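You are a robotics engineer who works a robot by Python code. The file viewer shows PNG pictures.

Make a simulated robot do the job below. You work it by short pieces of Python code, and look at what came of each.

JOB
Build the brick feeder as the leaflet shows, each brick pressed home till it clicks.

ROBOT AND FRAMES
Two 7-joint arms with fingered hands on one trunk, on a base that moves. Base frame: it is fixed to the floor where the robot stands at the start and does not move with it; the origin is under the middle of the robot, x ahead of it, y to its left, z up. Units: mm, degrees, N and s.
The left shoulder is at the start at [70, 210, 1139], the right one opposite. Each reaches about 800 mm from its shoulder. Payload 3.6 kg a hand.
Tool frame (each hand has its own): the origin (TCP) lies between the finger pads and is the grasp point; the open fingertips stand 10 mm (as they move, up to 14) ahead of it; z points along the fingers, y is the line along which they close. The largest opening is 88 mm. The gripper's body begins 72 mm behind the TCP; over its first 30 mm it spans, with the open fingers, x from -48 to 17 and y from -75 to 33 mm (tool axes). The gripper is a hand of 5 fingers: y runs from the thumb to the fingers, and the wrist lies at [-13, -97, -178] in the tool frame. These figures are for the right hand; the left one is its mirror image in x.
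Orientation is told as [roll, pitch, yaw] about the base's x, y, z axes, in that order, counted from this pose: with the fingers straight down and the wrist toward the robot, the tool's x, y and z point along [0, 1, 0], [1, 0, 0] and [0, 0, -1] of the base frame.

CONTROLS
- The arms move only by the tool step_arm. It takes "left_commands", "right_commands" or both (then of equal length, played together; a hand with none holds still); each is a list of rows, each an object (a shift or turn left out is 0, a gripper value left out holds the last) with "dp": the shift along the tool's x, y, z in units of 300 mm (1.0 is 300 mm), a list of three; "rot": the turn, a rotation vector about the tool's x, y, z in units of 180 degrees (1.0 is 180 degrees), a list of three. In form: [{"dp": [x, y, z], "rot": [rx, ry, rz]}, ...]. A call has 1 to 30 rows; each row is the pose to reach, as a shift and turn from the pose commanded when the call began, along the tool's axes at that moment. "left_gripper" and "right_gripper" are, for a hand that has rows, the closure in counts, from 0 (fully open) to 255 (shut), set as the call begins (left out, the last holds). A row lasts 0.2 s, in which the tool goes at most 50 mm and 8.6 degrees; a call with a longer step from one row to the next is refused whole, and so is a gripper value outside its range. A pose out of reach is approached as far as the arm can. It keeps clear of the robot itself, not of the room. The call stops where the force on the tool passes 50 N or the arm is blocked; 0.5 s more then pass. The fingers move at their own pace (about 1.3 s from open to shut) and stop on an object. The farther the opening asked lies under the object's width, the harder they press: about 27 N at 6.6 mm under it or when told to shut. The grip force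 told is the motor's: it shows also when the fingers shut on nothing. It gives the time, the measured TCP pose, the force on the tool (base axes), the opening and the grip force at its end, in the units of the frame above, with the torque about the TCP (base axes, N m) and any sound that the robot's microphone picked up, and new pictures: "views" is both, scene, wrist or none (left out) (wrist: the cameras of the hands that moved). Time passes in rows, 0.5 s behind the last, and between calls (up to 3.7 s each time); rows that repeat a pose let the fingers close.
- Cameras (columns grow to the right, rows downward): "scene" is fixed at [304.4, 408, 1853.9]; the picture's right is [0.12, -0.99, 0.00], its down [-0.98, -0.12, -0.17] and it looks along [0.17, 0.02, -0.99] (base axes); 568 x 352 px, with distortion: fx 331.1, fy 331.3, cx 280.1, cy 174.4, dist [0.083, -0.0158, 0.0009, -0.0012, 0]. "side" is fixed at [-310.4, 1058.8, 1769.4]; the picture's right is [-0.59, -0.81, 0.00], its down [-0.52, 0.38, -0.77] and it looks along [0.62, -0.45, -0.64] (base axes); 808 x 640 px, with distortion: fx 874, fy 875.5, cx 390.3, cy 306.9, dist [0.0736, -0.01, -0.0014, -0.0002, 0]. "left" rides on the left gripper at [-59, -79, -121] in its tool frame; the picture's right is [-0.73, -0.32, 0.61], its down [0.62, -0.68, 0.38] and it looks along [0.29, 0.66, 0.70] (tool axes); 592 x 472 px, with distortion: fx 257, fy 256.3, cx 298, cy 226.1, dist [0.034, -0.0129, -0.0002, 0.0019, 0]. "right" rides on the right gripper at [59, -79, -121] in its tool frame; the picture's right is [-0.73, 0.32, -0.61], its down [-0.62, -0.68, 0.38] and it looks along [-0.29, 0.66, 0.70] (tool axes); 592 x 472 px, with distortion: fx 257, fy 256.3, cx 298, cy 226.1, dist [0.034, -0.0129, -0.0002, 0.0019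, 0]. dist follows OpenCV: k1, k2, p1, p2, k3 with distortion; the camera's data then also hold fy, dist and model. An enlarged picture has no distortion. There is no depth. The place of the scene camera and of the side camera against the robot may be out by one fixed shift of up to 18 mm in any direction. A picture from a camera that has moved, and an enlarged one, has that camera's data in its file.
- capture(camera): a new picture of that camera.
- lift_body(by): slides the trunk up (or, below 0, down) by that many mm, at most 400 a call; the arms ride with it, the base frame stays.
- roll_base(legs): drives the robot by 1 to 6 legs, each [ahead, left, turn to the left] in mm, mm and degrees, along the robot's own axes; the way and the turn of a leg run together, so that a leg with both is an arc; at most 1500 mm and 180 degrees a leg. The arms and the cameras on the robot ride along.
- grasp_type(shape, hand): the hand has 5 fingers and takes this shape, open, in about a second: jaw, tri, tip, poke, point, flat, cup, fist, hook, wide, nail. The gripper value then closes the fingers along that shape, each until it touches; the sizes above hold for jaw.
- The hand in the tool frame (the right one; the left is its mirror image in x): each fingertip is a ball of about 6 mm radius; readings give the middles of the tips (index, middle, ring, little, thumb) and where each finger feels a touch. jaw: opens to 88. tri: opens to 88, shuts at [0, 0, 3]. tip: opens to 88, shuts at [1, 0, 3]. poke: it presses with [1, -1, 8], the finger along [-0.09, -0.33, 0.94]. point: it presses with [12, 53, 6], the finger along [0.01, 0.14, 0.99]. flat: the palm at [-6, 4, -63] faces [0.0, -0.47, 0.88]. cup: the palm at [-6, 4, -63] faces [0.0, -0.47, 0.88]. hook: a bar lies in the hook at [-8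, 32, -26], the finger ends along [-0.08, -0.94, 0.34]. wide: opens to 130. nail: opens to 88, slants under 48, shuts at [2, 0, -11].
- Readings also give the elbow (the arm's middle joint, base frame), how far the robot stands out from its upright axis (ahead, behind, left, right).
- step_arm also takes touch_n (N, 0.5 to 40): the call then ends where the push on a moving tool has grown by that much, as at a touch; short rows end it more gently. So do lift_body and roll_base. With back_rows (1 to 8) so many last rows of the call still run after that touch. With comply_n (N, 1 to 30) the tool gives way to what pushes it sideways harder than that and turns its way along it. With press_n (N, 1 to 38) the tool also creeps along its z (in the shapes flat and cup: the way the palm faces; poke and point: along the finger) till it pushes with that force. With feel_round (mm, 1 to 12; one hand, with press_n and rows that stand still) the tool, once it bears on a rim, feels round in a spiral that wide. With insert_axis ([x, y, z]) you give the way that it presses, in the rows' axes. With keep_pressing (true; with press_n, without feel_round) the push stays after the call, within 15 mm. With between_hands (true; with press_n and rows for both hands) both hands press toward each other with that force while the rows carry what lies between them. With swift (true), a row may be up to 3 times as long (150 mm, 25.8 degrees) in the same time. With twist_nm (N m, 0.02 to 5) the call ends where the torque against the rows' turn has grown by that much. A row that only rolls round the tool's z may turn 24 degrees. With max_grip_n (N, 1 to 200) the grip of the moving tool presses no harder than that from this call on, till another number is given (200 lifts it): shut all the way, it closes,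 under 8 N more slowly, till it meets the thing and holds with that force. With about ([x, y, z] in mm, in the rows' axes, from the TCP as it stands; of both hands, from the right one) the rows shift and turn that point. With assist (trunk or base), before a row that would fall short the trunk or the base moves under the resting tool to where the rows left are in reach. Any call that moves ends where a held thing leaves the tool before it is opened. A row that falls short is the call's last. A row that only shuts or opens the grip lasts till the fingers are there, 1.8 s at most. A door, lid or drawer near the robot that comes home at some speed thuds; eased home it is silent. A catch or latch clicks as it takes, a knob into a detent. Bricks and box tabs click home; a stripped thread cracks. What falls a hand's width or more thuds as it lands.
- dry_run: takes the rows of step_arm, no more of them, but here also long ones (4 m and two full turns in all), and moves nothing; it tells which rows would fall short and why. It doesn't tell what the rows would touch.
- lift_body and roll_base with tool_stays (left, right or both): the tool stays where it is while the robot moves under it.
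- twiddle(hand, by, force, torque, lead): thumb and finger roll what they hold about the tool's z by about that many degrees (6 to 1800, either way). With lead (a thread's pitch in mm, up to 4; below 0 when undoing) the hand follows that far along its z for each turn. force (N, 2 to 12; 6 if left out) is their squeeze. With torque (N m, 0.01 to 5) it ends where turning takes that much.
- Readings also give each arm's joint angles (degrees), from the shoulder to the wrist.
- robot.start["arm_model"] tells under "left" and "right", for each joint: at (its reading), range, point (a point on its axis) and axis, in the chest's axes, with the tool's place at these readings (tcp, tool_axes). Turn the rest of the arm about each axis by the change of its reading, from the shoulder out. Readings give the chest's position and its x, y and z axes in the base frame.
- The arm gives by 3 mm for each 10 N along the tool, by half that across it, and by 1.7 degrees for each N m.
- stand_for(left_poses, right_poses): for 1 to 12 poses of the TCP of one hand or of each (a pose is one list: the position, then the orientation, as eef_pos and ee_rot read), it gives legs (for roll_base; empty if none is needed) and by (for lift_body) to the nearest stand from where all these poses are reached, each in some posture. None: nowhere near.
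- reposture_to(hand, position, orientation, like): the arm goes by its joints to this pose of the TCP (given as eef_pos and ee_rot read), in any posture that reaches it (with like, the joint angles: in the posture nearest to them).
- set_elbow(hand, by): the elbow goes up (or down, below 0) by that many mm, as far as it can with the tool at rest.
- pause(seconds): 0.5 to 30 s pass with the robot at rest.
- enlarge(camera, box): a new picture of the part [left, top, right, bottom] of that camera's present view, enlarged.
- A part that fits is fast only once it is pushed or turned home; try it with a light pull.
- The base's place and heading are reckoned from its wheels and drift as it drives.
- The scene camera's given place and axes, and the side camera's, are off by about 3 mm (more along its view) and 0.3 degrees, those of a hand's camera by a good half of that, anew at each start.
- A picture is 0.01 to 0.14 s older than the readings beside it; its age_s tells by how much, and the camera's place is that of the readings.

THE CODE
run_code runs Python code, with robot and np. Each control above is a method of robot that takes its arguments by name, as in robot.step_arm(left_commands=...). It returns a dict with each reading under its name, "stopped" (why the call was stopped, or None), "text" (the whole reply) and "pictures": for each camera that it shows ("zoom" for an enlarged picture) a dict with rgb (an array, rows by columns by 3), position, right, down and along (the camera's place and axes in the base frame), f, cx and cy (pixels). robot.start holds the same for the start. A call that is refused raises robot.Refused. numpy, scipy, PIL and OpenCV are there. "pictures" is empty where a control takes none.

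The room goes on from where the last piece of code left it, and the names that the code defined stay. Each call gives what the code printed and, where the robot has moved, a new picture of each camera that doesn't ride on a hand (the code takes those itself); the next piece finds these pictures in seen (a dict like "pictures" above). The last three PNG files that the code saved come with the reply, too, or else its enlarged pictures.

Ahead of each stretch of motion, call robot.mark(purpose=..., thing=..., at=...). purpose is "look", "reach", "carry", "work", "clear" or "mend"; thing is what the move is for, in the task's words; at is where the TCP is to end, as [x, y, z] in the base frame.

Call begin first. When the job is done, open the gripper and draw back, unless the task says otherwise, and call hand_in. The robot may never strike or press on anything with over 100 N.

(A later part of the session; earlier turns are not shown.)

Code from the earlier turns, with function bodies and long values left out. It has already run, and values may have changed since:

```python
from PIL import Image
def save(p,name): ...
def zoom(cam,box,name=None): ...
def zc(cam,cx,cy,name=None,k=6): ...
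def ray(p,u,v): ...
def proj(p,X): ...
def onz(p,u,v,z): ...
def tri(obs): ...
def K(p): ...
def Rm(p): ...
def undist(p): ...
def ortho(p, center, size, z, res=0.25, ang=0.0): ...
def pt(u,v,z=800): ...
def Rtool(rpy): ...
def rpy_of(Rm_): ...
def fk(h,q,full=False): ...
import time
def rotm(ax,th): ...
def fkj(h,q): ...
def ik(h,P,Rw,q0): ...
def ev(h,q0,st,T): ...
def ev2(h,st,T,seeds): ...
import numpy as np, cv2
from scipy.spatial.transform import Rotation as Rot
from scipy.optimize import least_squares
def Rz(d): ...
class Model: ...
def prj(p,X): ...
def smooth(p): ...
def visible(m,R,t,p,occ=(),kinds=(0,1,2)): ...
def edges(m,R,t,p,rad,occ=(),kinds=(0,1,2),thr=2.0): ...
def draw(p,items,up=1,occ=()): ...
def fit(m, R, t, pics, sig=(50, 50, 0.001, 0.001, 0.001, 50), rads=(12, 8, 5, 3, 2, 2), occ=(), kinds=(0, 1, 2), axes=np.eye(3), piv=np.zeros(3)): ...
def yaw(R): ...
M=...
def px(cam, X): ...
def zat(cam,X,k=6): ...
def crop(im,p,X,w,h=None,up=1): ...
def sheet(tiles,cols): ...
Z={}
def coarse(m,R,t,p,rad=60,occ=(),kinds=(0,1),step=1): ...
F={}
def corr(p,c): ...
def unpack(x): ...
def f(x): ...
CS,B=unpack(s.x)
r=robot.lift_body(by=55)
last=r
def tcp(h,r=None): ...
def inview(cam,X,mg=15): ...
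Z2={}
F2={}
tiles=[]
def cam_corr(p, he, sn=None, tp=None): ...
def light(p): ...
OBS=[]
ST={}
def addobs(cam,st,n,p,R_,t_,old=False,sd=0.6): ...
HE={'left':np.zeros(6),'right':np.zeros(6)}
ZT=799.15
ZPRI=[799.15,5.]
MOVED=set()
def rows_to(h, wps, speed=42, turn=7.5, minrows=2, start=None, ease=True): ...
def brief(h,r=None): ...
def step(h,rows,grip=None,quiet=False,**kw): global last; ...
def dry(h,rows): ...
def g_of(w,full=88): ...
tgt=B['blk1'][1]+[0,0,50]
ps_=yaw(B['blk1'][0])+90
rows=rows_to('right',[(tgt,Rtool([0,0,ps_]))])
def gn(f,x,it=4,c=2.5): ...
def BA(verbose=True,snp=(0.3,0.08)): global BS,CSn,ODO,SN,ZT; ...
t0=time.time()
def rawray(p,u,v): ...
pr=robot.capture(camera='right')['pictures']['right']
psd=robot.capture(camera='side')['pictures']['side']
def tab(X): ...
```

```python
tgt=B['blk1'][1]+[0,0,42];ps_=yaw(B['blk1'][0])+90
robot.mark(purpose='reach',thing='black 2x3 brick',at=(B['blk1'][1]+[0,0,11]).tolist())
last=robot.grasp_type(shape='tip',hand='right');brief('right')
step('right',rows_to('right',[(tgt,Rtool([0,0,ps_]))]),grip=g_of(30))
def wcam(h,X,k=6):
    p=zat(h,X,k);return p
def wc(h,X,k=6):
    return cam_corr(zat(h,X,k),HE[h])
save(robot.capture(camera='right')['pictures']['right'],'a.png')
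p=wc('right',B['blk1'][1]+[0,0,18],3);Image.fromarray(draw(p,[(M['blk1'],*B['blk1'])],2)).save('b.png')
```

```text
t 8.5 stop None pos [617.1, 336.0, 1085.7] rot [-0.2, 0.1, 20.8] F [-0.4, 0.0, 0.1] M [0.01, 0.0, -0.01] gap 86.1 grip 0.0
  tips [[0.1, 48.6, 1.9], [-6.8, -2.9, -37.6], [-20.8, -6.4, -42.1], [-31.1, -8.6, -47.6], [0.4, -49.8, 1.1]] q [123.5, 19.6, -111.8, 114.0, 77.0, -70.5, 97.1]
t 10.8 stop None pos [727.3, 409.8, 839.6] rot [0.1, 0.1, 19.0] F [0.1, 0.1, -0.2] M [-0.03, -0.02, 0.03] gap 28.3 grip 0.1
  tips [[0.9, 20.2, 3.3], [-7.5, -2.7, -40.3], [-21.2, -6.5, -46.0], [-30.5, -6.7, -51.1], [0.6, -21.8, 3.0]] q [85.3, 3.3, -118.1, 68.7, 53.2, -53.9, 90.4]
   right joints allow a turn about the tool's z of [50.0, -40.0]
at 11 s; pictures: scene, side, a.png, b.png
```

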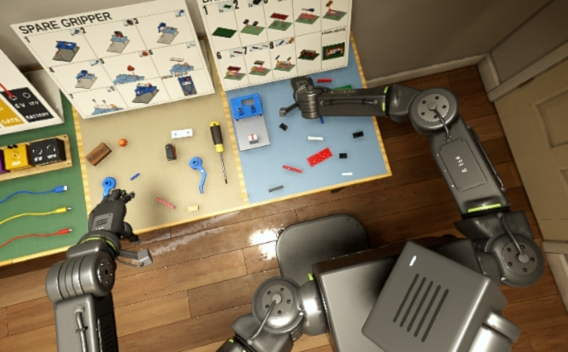

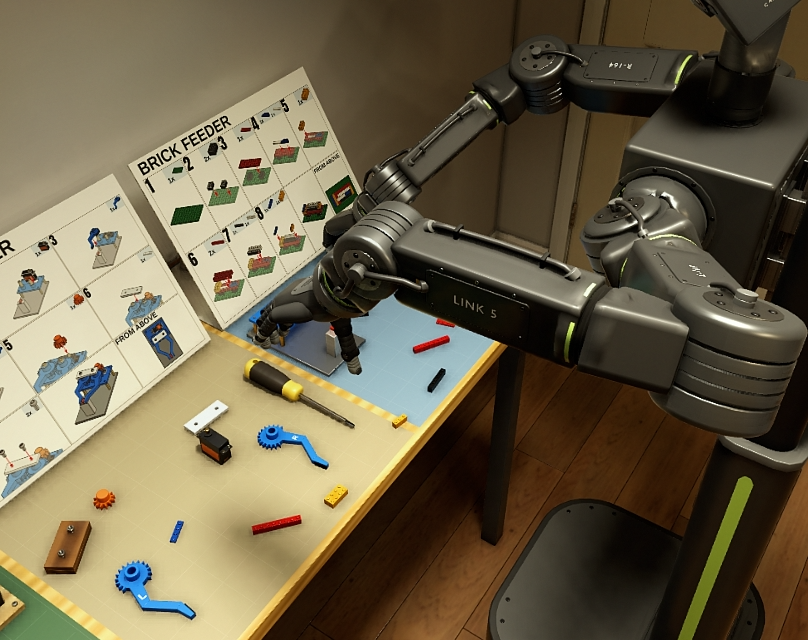

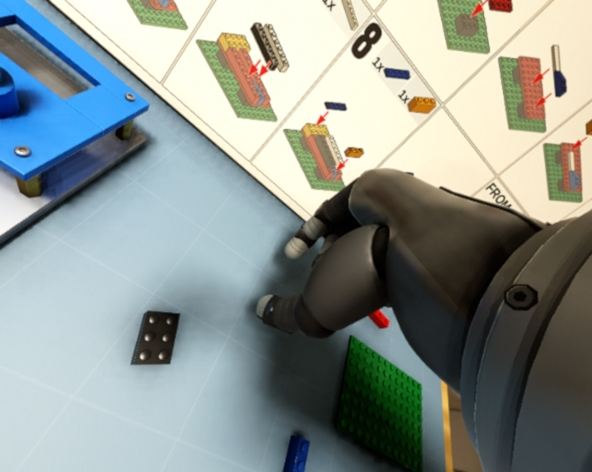

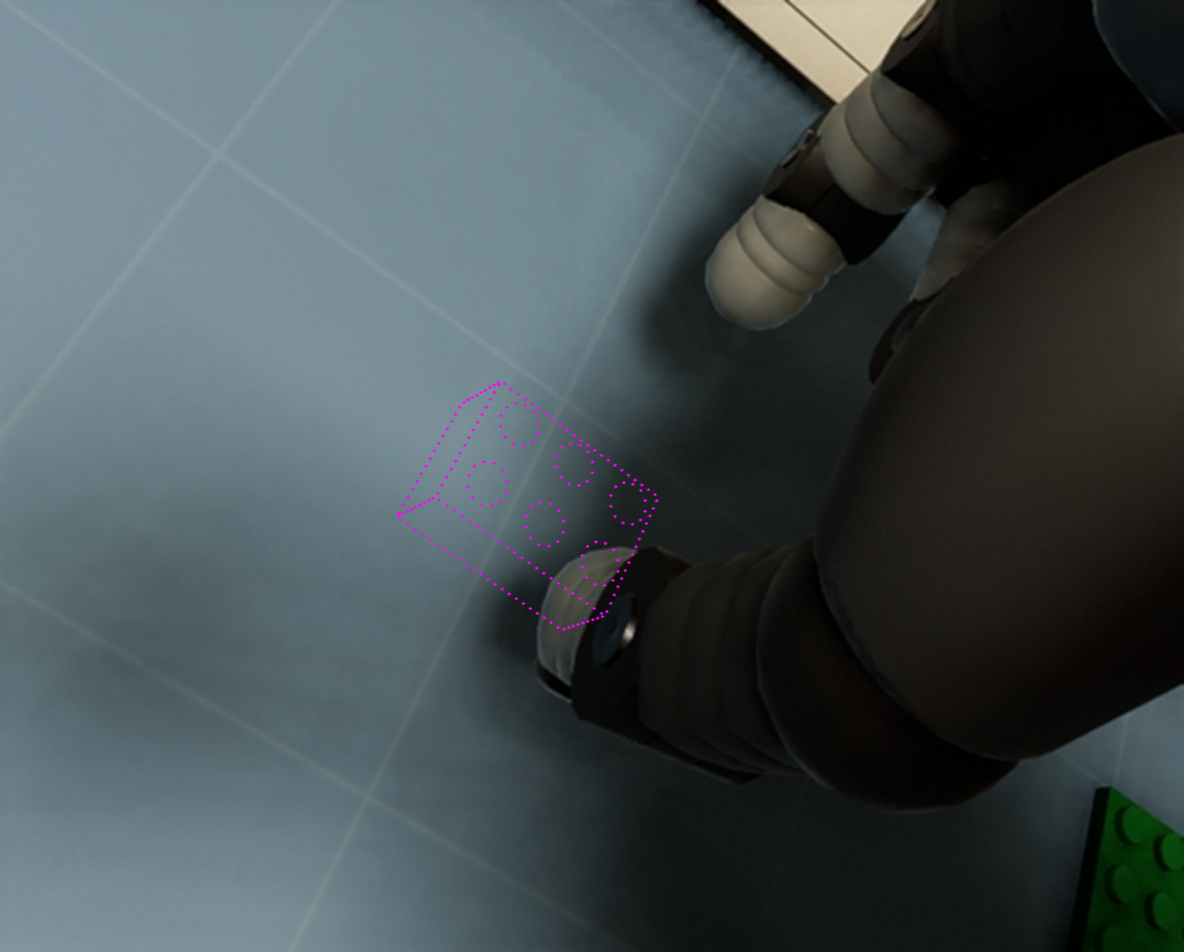

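```python
print(last['text'])
def fc(cam,X,k=6):
    p=cam_corr(zat(cam,X,k),HE[cam]);p['position']=p['position']+CSn
    # into the present odometry frame
    Ro=Rz(ODO[2]);c0=np.array([500,400,0]);to=np.array([ODO[0],ODO[1],0])
    p['position']=Ro.T@(p['position']-c0-to)+c0
    for k_ in('right','down','along'):p[k_]=Ro.T@p[k_]
    return p
pz=zoom('scene',[220,60,400,210],'a.png')
def find(n,p,X,yaws,rad=60,occ=()):
    best=None
    for a in yaws:
        t_,s_=coarse(M[n],Rz(a),np.array([X[0],X[1],ZT]),p,rad=rad,occ=occ)
        if best is None or s_>best[0]:best=(s_,a,t_)
    return fit(M[n],Rz(best[1]),best[2],[p],rads=(10,8,6,4,3,2,2),occ=occ)
p=wc('right',[664,429,805],6)
R_,t_,inf=find('blk1',p,[664,429],range(0,180,6));print(t_,yaw(R_)+90,inf)
Image.fromarray(draw(p,[(M['blk1'],R_,t_)],2)).save('b.png')
```

```text
time: 10.8
left_eef_pos: [293.7, 719.6, 1126.3]
left_ee_rot: [0.1, -0.1, 20.7]
left_wrist_force: [0.6, 0.2, -0.9]
left_moment: [0.0, 0.01, 0.02]
left_finger_gap: 87.6
left_grasp_force: 0.0
left_shape: jaw
left_fingertips: [[-4.1, 48.6, 1.4], [9.4, 49.9, 2.4], [22.5, 50.0, 0.3], [36.5, 48.1, -15.4], [-0.2, -50.1, 0.6]]
left_joint angles: [59.0, 130.8, -53.3, 124.3, 113.1, -51.5, -0.4]
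left_elbow: [-65.3, 566.6, 1303.4]
right_eef_pos: [727.3, 409.8, 839.6]
right_ee_rot: [0.1, 0.1, 19.0]
right_wrist_force: [0.1, 0.1, -0.2]
right_moment: [-0.03, -0.02, 0.03]
right_finger_gap: 28.3
right_grasp_force: 0.1
right_shape: tip
right_fingertips: [[0.9, 20.2, 3.3], [-7.5, -2.7, -40.3], [-21.2, -6.5, -46.0], [-30.5, -6.7, -51.1], [0.6, -21.8, 3.0]]
right_joint angles: [85.3, 3.3, -118.1, 68.7, 53.2, -53.9, 90.4]
right_elbow: [592.4, 106.6, 1153.5]
right joints allow a turn about the tool's z of: [50.0, -40.0]
trunk travel left (down, up): [-730.0, 210.0]
robot x, y, heading: [169.8, 163.7, 20.6]
stands out: [651.0, 267.0, 548.0, 276.0]
chest position: [170.1, 166.7, 1193.1]
chest axes: [[0.9354, 0.3536, -0.002], [-0.3536, 0.9354, -0.0018], [0.0013, 0.0024, 1.0]]
Traceback (most recent call last):
  File "code25", line 18, in <module>
    R_,t_,inf=find('blk1',p,[664,429],range(0,180,6));print(t_,yaw(R_)+90,inf)
              ~~~~^^^^^^^^^^^^^^^^^^^^^^^^^^^^^^^^^^^
  File "code25", line 16, in find
    return fit(M[n],Rz(best[1]),best[2],[p],rads=(10,8,6,4,3,2,2),occ=occ)
ValueError: need at least one array to concatenate
at 11 s; pictures: a.png
```

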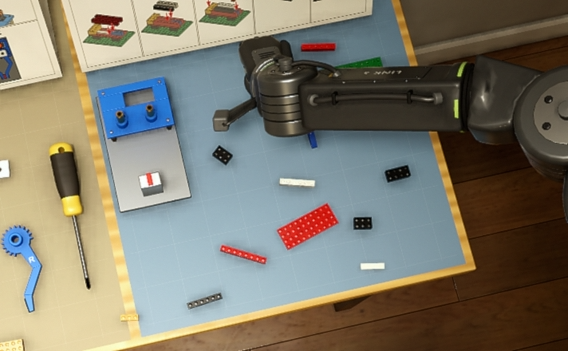

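```python
X=onz(*rawray(robot.capture(camera='right')['pictures']['right'],155,337),ZT+9);print(X)
p=wc('right',X,3)
R_,t_,inf=find('blk1',p,X,range(0,180,6));print(t_,yaw(R_)+90,inf)
p=wc('right',t_+[0,0,5],6);R_,t_,inf=fit(M['blk1'],R_,t_,[p]);print(t_,yaw(R_)+90,inf)
Image.fromarray(draw(p,[(M['blk1'],R_,t_)],2)).save('b.png')
B['blk1']=(R_,t_);MOVED.add('blk1')
tiles=[]
for n in B:
    if n=='blk1':continue
    p=fc('scene',B[n][1]);tiles.append(crop(draw(p,[(M[n],*B[n])],2),p,B[n][1],260,200,2))
Image.fromarray(sheet(tiles,5)).save('a.png')
```

```text
[664.54 428.84 808.09]
[652.7  427.37 799.09] 191.74832491681235 {'x': array([-0.62,  0.08,  0.  , -0.  ,  0.  , -6.25]), 'n': 32, 'inl': 0.66, 'sd': array([0.3 , 0.19, 0.  , 0.  , 0.  , 1.36])}
[649.65 425.75 799.09] 172.88255162902772 {'x': array([ -3.05,  -1.62,  -0.  ,   0.  ,  -0.  , -18.87]), 'n': 15, 'inl': 0.67, 'sd': array([0.37, 0.27, 0.  , 0.  , 0.  , 2.03])}
at 11 s; pictures: b.png, a.png
```

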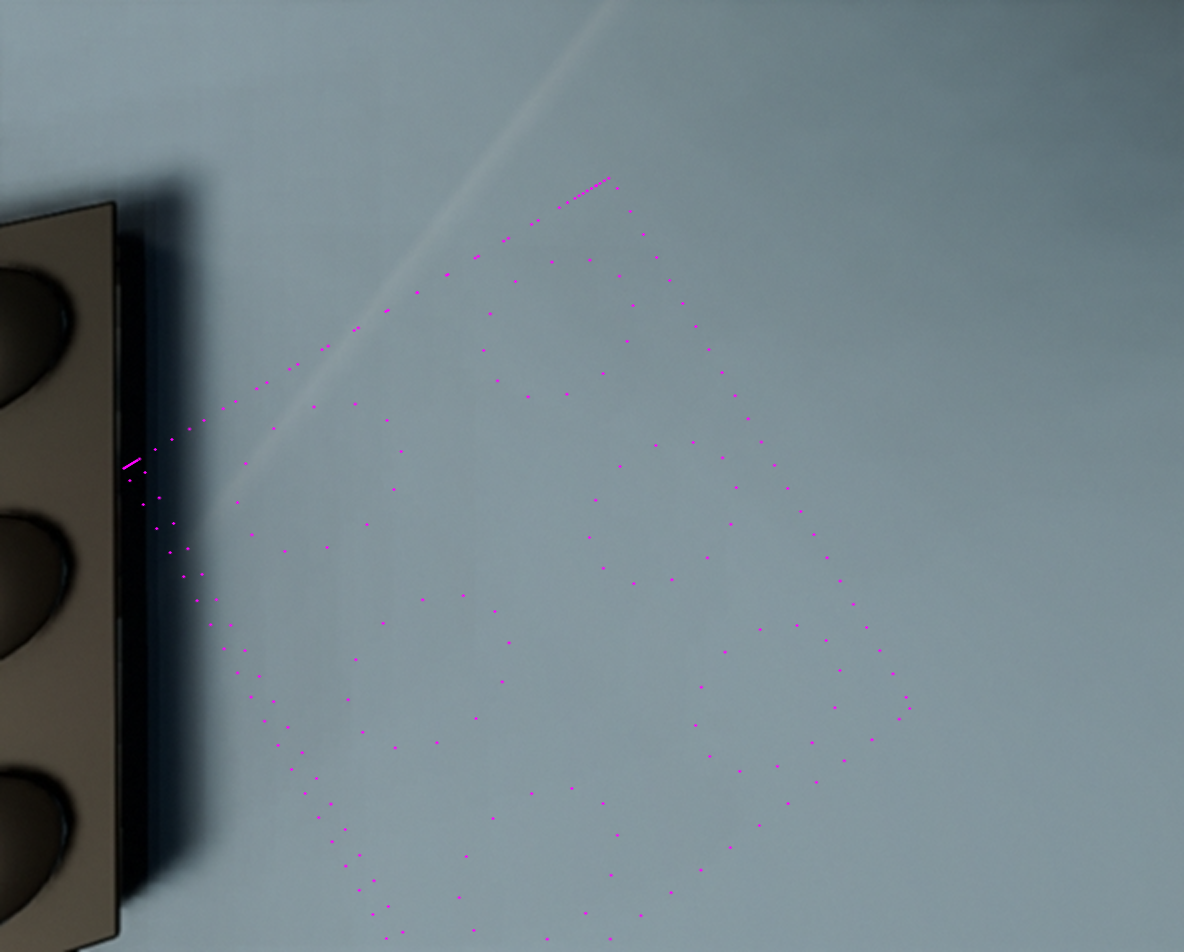

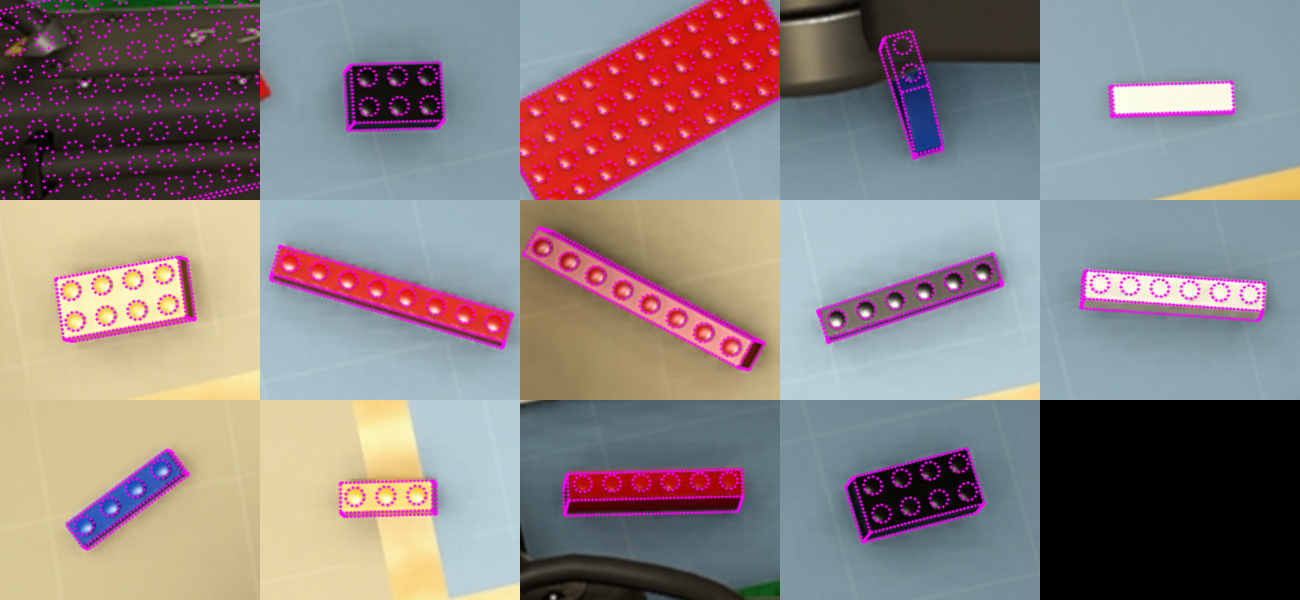

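```python
p=wc('right',X,3)
sc=[(a,)+coarse(M['blk1'],Rz(a),np.array([X[0],X[1],ZT]),p,rad=30) for a in range(0,180,15)]
for s_ in sc:print(s_)
Image.fromarray(draw(p,[(M['blk1'],Rz(60),np.array([X[0],X[1],ZT]))],2)).save('b.png')
```

```text
(0, array([667.72, 432.01, 799.09]), np.float64(0.3925938736282351))
(15, array([663.9 , 434.47, 799.09]), np.float64(0.6221344652807849))
(30, array([667.44, 432.71, 799.09]), np.float64(0.437326319494835))
(45, array([668.28, 430.6 , 799.09]), np.float64(0.4021127663808405))
(60, array([669.81, 430.06, 799.09]), np.float64(0.43255203027454087))
(75, array([670.61, 429.54, 799.09]), np.float64(0.42568504020498266))
(90, array([670.14, 429.98, 799.09]), np.float64(0.4829802101959786))
(105, array([668.94, 431.32, 799.09]), np.float64(0.6552883425380001))
(120, array([669.53, 430.78, 799.09]), np.float64(0.47097719974229213))
(135, array([670.15, 428.85, 799.09]), np.float64(0.4703788707969389))
(150, array([670.71, 429.68, 799.09]), np.float64(0.4917191262228821))
(165, array([669.25, 430.36, 799.09]), np.float64(0.44172137291853136))
at 11 s; pictures: b.png
```

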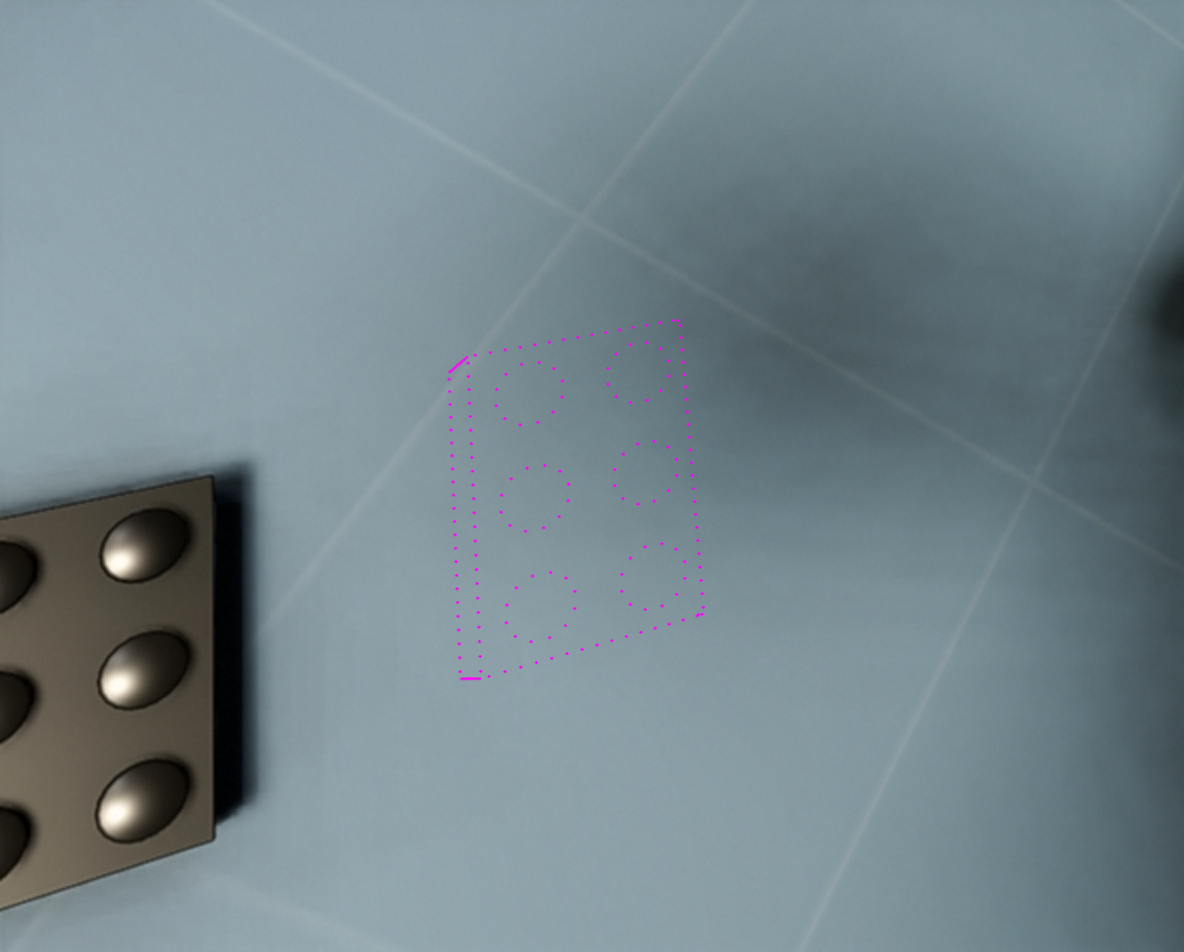

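```python
pr=robot.capture(camera='right')['pictures']['right'];save(pr,'a.png')
X=onz(p,45,347,ZT+9.6);print(X)
p=wc('right',X,4)
R_,t_,inf=find('blk1',p,X,range(30,90,5),rad=40);print(t_,yaw(R_)+90,inf)
Image.fromarray(draw(p,[(M['blk1'],R_,t_)],2)).save('b.png')
B['blk1']=(R_,t_)
p2=fc('scene',t_);R2,t2,inf=fit(M['blk1'],R_,t_,[p2]);print(t2,yaw(R2)+90,inf)
```

```text
[635.24 438.88 808.69]
[634.35 440.08 799.09] 150.93954959757176 {'x': array([-0.08, -0.24,  0.  , -0.  ,  0.  ,  0.94]), 'n': 152, 'inl': 0.78, 'sd': array([0.03, 0.04, 0.  , 0.  , 0.  , 0.2 ])}
[633.36 441.08 799.09] 151.48034870013814 {'x': array([-0.99,  1.  , -0.  ,  0.  , -0.  ,  0.54]), 'n': 206, 'inl': 0.83, 'sd': array([0.2 , 0.17, 0.  , 0.  , 0.  , 1.21])}
at 11 s; pictures: a.png, b.png
```

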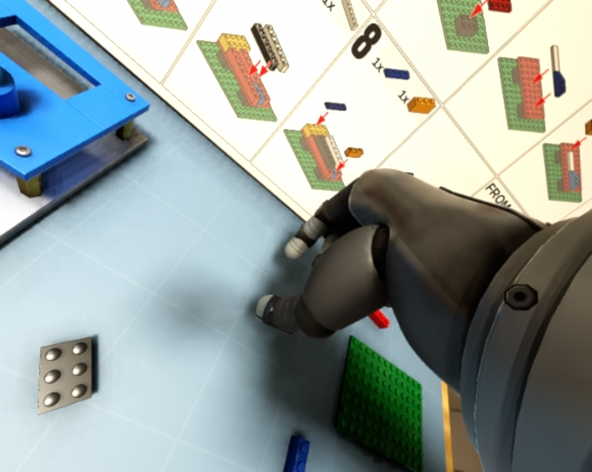

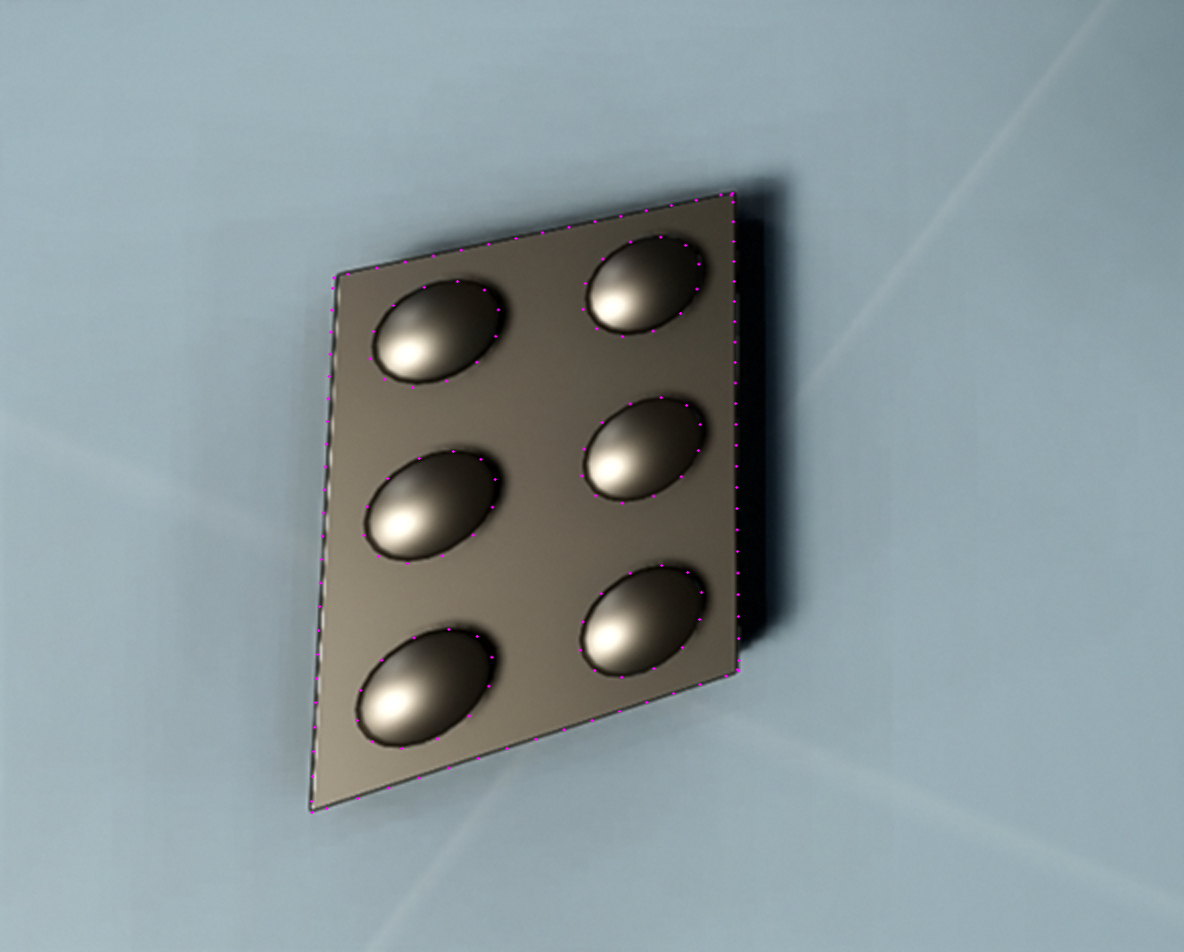

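```python
def wc(h,X,k=6):
    raw=zat(h,X,k);p=cam_corr(raw,HE[h]);p['raw']=light(raw);return p
def fc(cam,X,k=6):
    raw=zat(cam,X,k);p=cam_corr(raw,HE[cam]);p['position']=p['position']+CSn;p['raw']=light(raw)
    Ro=Rz(ODO[2]);c0=np.array([500,400,0]);to=np.array([ODO[0],ODO[1],0])
    p['position']=Ro.T@(p['position']-c0-to)+c0
    for k_ in('right','down','along'):p[k_]=Ro.T@p[k_]
    return p
def note_obs(cam,n,p,R_,t_,sd=0.6):
    st=None
    if cam in('left','right'):
        st=cam+'%.1f'%last['time'];ST[st]=tcp(cam)[1]
    addobs(cam,st,n,p,R_,t_,old=st is None,sd=sd);OBS[-1]['p']=p['raw']
def balls(h,extra=0):
    R_,t_=tcp(h);return [('ball',t_+R_@np.array(v),7+extra) for v in last[h+'_fingertips']]
p=wc('right',t_,4);R_,t_,inf=fit(M['blk1'],R_,t_,[p]);note_obs('right','blk1#2',p,R_,t_)
note_obs('scene','blk1#2',p2 if 'raw' in p2 else fc('scene',t_),R2,t2)
p=wc('right',B['base'][1],2.2);Rb,tb,inf=fit(M['base'],*B['base'],[p],rads=(6,4,3,2,2));print(tb,yaw(Rb)+90,inf)
Image.fromarray(draw(p,[(M['base'],Rb,tb)],2)).save('b.png')
if inf['inl']>.5: note_obs('right','base',p,Rb,tb)
BA();B['blk1']=BS['blk1#2'];print(B['blk1'][1],yaw(B['blk1'][0]))
ps_=yaw(B['blk1'][0]);Rg=Rtool([0,0,ps_])
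tgt=B['blk1'][1]+[0,0,26]-Rg@[0.7,-0.8,0]
robot.mark(purpose='reach',thing='black 2x3 brick',at=(B['blk1'][1]+[0,0,11]).tolist())
step('right',rows_to('right',[(tgt,Rg)]),grip=g_of(36));print(tgt,ps_)
p=wc('right',B['blk1'][1]+[0,0,12],4);Image.fromarray(draw(p,[(M['blk1'],*B['blk1'])],2)).save('a.png')
```

```text
[760.83 272.5  799.09] 19.87652800807352 {'x': array([ 0.47,  0.51,  0.  ,  0.  , -0.  , -0.5 ]), 'n': 933, 'inl': 0.49, 'sd': array([0.09, 0.1 , 0.  , 0.  , 0.  , 0.15])}
rms 0.6 ZT 799.12 1.15 odo [ 1.28 -1.32 -0.15]
L [-0.22  0.34 -0.52  0.15 -0.07 -0.01] [1.16 1.15 1.15 0.08 0.07 0.08]
R [ 0.25  0.16  0.42 -0.13  0.06  0.25] [1.15 1.18 1.14 0.08 0.07 0.09]
{'left1': array([ 0.09, -0.07,  0.27,  0.02, -0.06, -0.03]), 'right0': array([ 0.07, -0.11,  0.21, -0.02,  0.02, -0.04]), 'right1': array([ 0.16, -0.16, -0.22,  0.03, -0.02,  0.  ]), 'right10.8': array([-0.26,  0.24,  0.  ,  0.01,  0.01, -0.02])}
[633.78 440.24 799.12] 60.90265010904986
t 13.1 stop None pos [637.5, 441.5, 825.7] rot [-0.2, -0.3, 61.1] F [0.4, -0.9, -0.3] M [0.01, -0.03, 0.0] gap 34.7 grip 0.1
  tips [[0.2, 23.7, 3.4], [-7.5, -2.7, -40.3], [-21.2, -6.5, -46.0], [-30.5, -6.7, -51.1], [-0.5, -25.0, 2.7]] q [83.3, 6.6, -117.1, 79.7, 50.6, -35.3, 60.9]
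   right joints allow a turn about the tool's z of [90.0, -10.0]
[634.78 440.6  825.12] 60.90265010904986
at 13 s; pictures: scene, side, b.png, a.png
```

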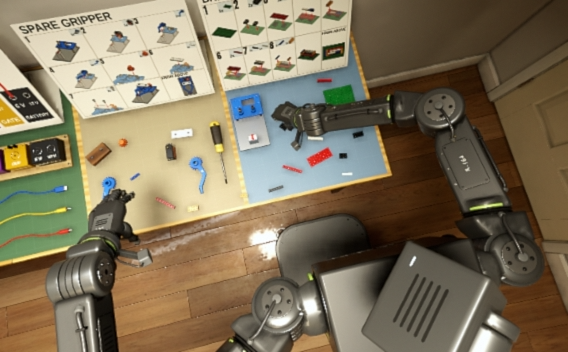

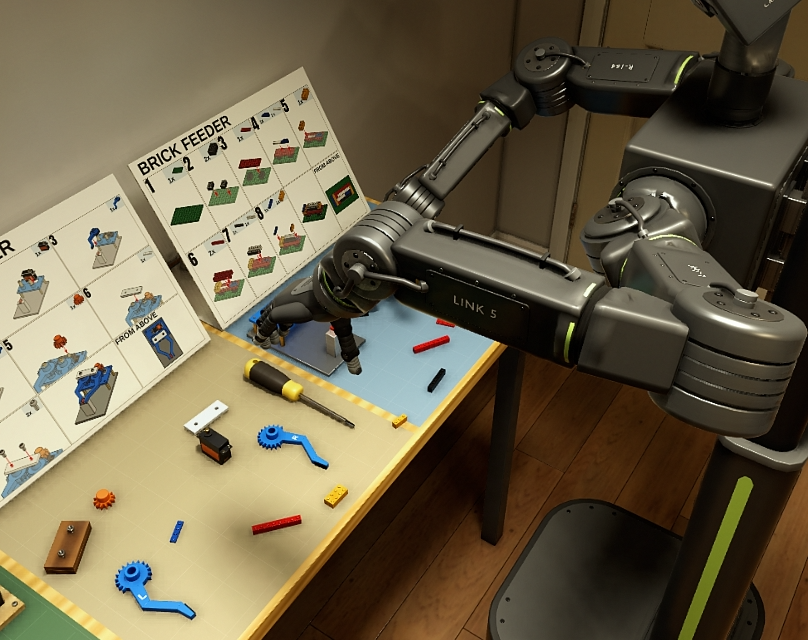

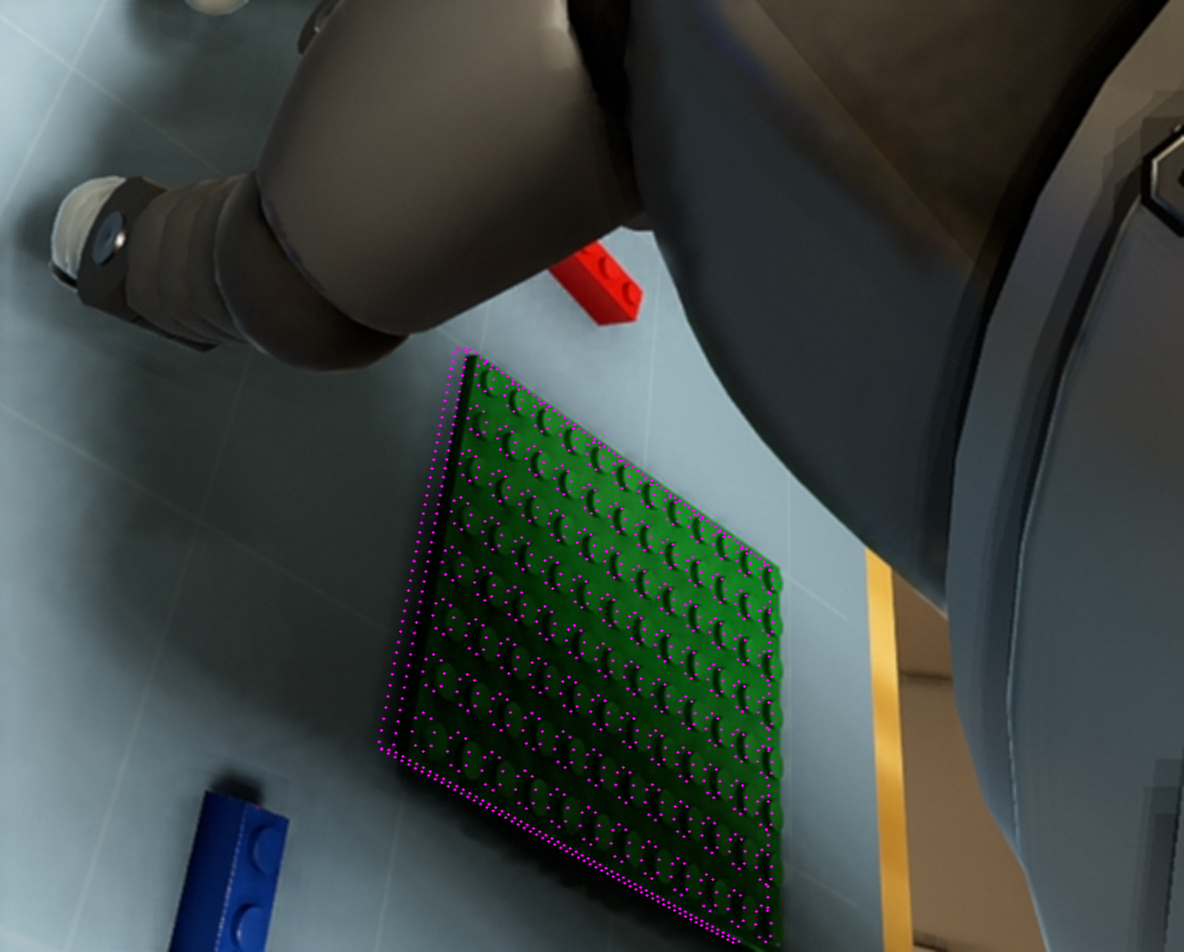

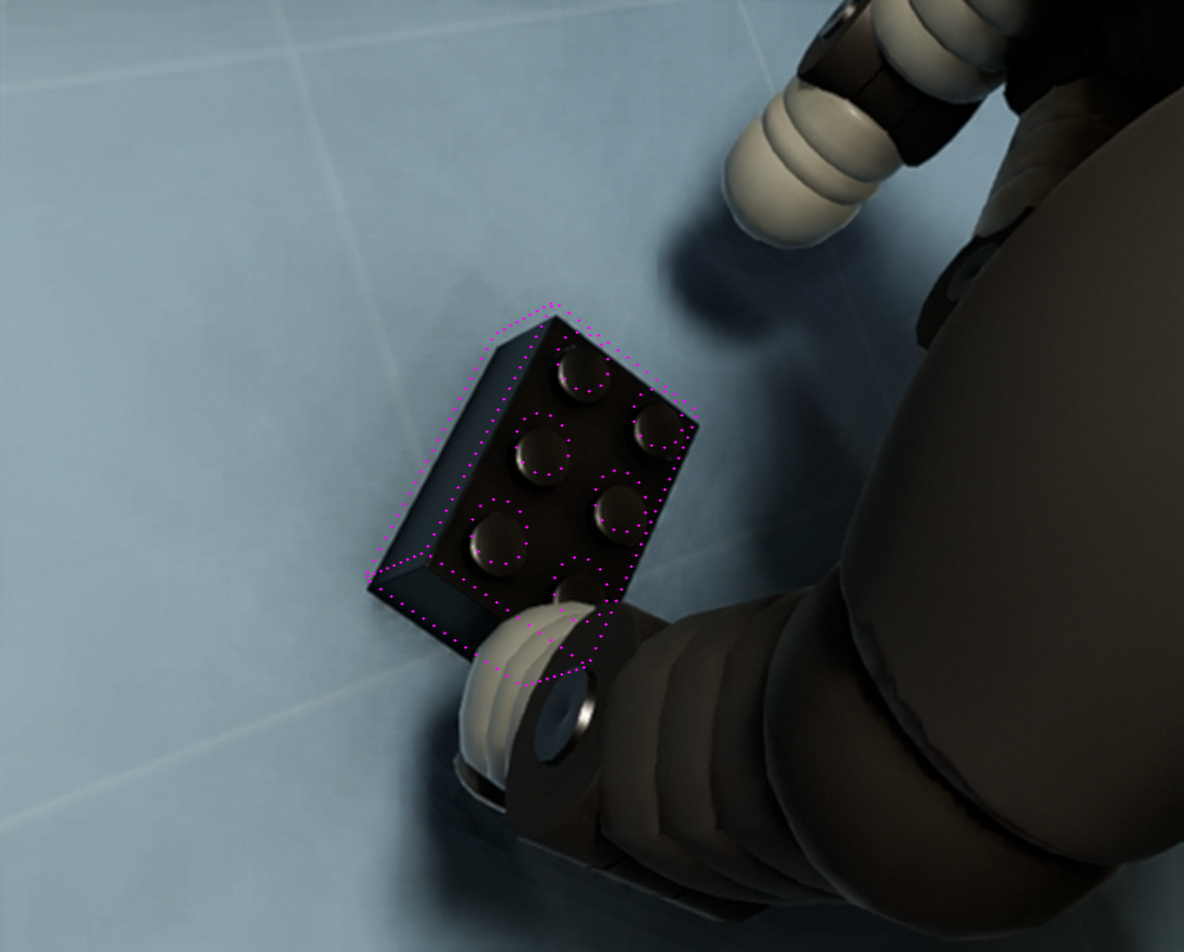

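```python
MT={}
for h,sx in(('right',1),('left',-1)):
    Rr,tr=tcp(h,robot.start);p=Z[h,'base'];MT[h]=(Rr.T@Rm(p).T,Rr.T@(p['position']-tr));print(h,MT[h][0].T.round(4),MT[h][1])
def now(h):
    p=robot.capture(camera=h)['pictures'][h];U,_,Vt=np.linalg.svd(Rm(p).T@MT[h][0].T);Rr=U@Vt
    return Rr,p['position']-Rr@MT[h][1]
for h in MT:
    Rr,tr=now(h);print(h,tr,rpy_of(Rr),last[h+'_eef_pos'],last[h+'_ee_rot'])
p=wc('right',B['blk1'][1]+[0,0,6],6);R_,t_,inf=fit(M['blk1'],*B['blk1'],[p],occ=balls('right',2),rads=(14,12,8,5,3,2,2));print(t_,yaw(R_),inf)
Image.fromarray(draw(p,[(M['blk1'],R_,t_)],2)).save('a.png')
R6,t6,inf=fit(M['blk1'],R_,t_,[p],sig=(50,50,50,5,5,5),occ=balls('right',2),rads=(3,3,2,2));print(t6,inf)
print(np.array(OBS[-1]['p']['position']),ST)
print(robot.dry_run(right_commands=[dict(dp=[0,0,0])])['text'])
```

```text
right [[-0.73  0.32 -0.61]
 [-0.62 -0.68  0.39]
 [-0.29  0.66  0.7 ]] [  60.48  -78.1  -121.51]
left [[-0.73 -0.32  0.61]
 [ 0.62 -0.68  0.38]
 [ 0.29  0.66  0.69]] [ -59.1   -78.23 -123.43]
right [638.82 440.5  825.28] [-0.37 -0.3  61.02] [637.5, 441.5, 825.7] [-0.2, -0.3, 61.1]
left [ 290.05  720.6  1123.95] [-0.11  0.3  20.72] [292.3, 720.5, 1126.8] [0.0, -0.1, 20.7]
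[633.81 439.16 799.12] 60.35607340228001 {'x': array([ 0.03, -1.08, -0.  , -0.  , -0.  , -0.55]), 'n': 177, 'inl': 0.71, 'sd': array([0.04, 0.04, 0.  , 0.  , 0.  , 0.21])}
[634.33 439.36 798.43] {'x': array([ 0.52,  0.2 , -0.68, -0.2 , -0.55,  0.06]), 'n': 177, 'inl': 0.85, 'sd': array([0.31, 0.18, 0.46, 0.49, 0.44, 0.22])}
[ 304.4  408.  1853.9] {'left0': array([ 311.2,  476.1, 1070. ]), 'left1': array([ 294. ,  719.6, 1125.8]), 'right0': array([ 469.5,   65.4, 1052.5]), 'right1': array([ 617. ,  333.6, 1083.3]), 'right10.8': array([727.3, 409.8, 839.6])}
every row is in reach
right fingertips at the last pose, as now bent (base frame): [[647.0, 462.0, 822.0], [640.0, 435.0, 866.0], [651.0, 426.0, 872.0], [659.0, 420.0, 877.0], [624.0, 419.0, 823.0]]
at 13 s; pictures: scene, side, a.png
```

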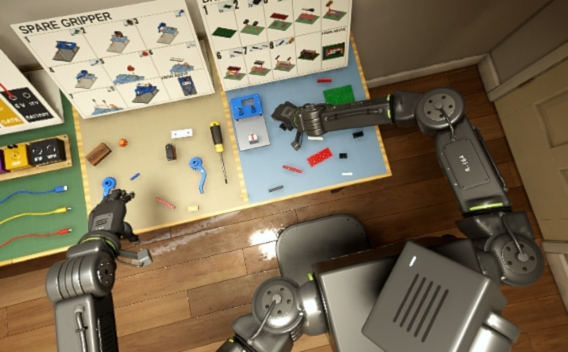

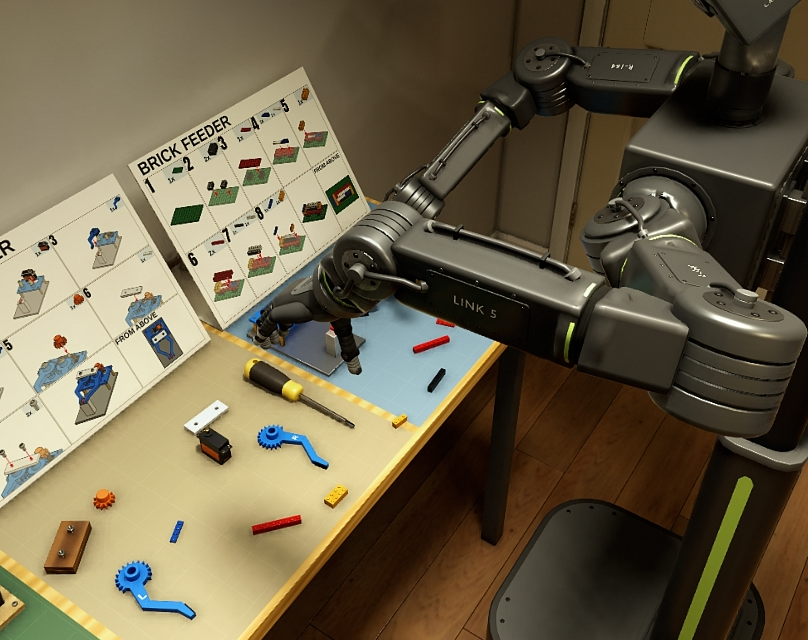

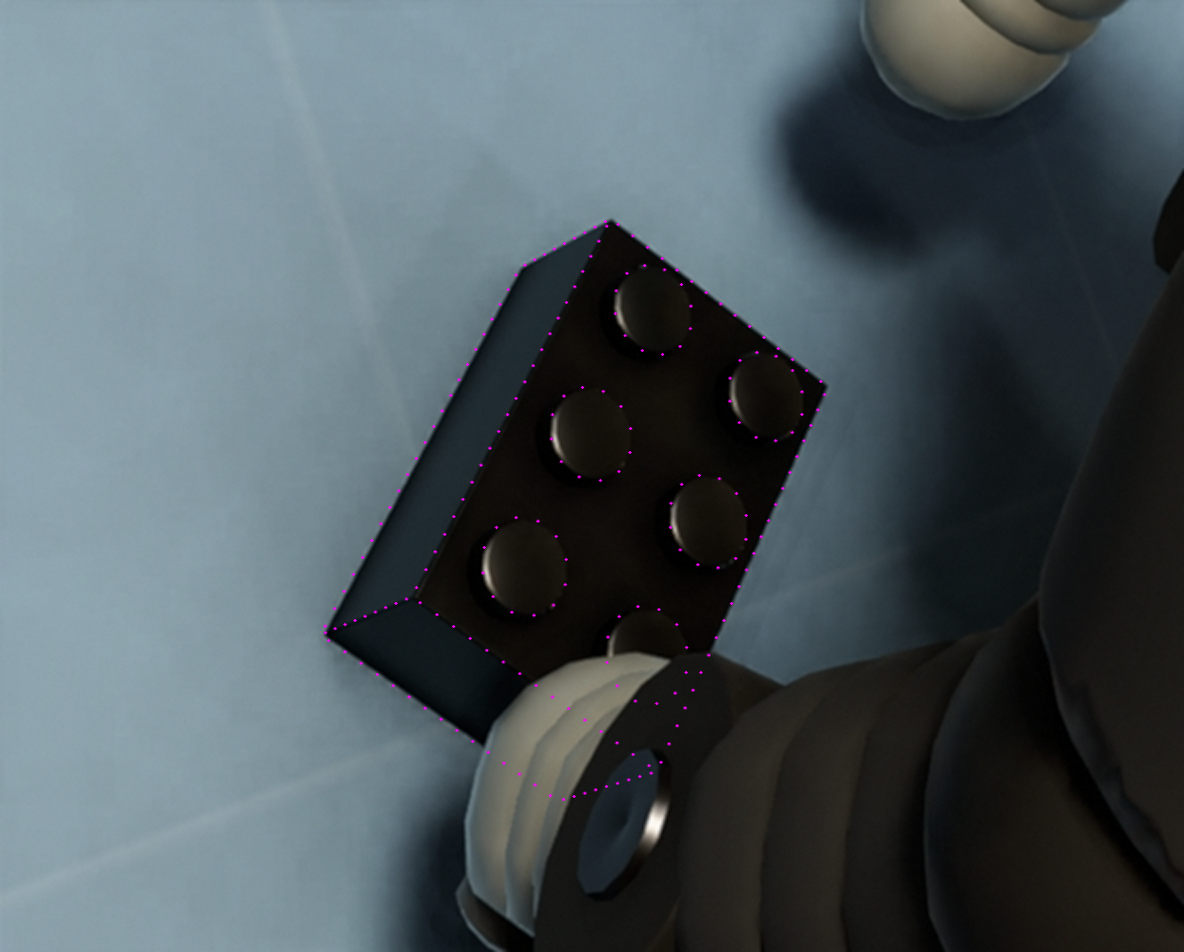

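```python
def orth(A): U,_,Vt=np.linalg.svd(A);return U@Vt
MT0=dict(MT)
for o in OBS:
    if o['st'] in('left1','right1','right10.8') and o['n'] in('blk1','blk1#2'):print(o['st'],o['p']['position'],o['p']['along'])
pr=robot.capture(camera='right')['pictures']['right'];Rr,tr=tcp('right');print('now',Rr.T@(pr['position']-tr));np.set_printoptions(precision=4);print(Rr.T@Rm(pr).T, MT['right'][0]);np.set_printoptions(precision=2)
def circ(im,p,X,r,col=(0,255,0),up=2):
    c=prj(p,X)[0];d=np.linalg.norm(X-p['position']);z=(X-p['position'])@p['along']
    cv2.circle(im,(int(((c[0]+.5)*up-.5)*16),int(((c[1]+.5)*up-.5)*16)),int(r*p['f']/z*up*16),col,1,cv2.LINE_AA,4)
tips=np.array(last['right_fingertips'])
raw=zat('right',tr+Rr@[0,0,3],3.5);im=draw(raw,[],2)
for mt,col in((MT['right'][1],(255,0,0)),(np.array([59,-79,-121.]),(0,255,0))):
    Rn=orth(Rm(raw).T@MT['right'][0].T);tn=raw['position']-Rn@mt
    for k in(0,4):circ(im,raw,tn+Rn@tips[k],6.6,col)
Image.fromarray(im).save('a.png')
```

```text
left1 [ 238.6  638.4 1247.4] [ 0.51  0.5  -0.7 ]
right1 [ 522.6  363.5 1205.6] [ 0.72 -0.04 -0.7 ]
right10.8 [634.9 439.7 962.3] [ 0.72 -0.06 -0.7 ]
now [  59.29  -78.25 -120.92]
[[-0.7263 -0.6229 -0.2908]
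 [ 0.322  -0.6821  0.6566]
 [-0.6073  0.3832  0.6959]] [[-0.7276 -0.6227 -0.288 ]
 [ 0.3229 -0.6812  0.657 ]
 [-0.6052  0.3851  0.6967]]
at 13 s; pictures: a.png
```

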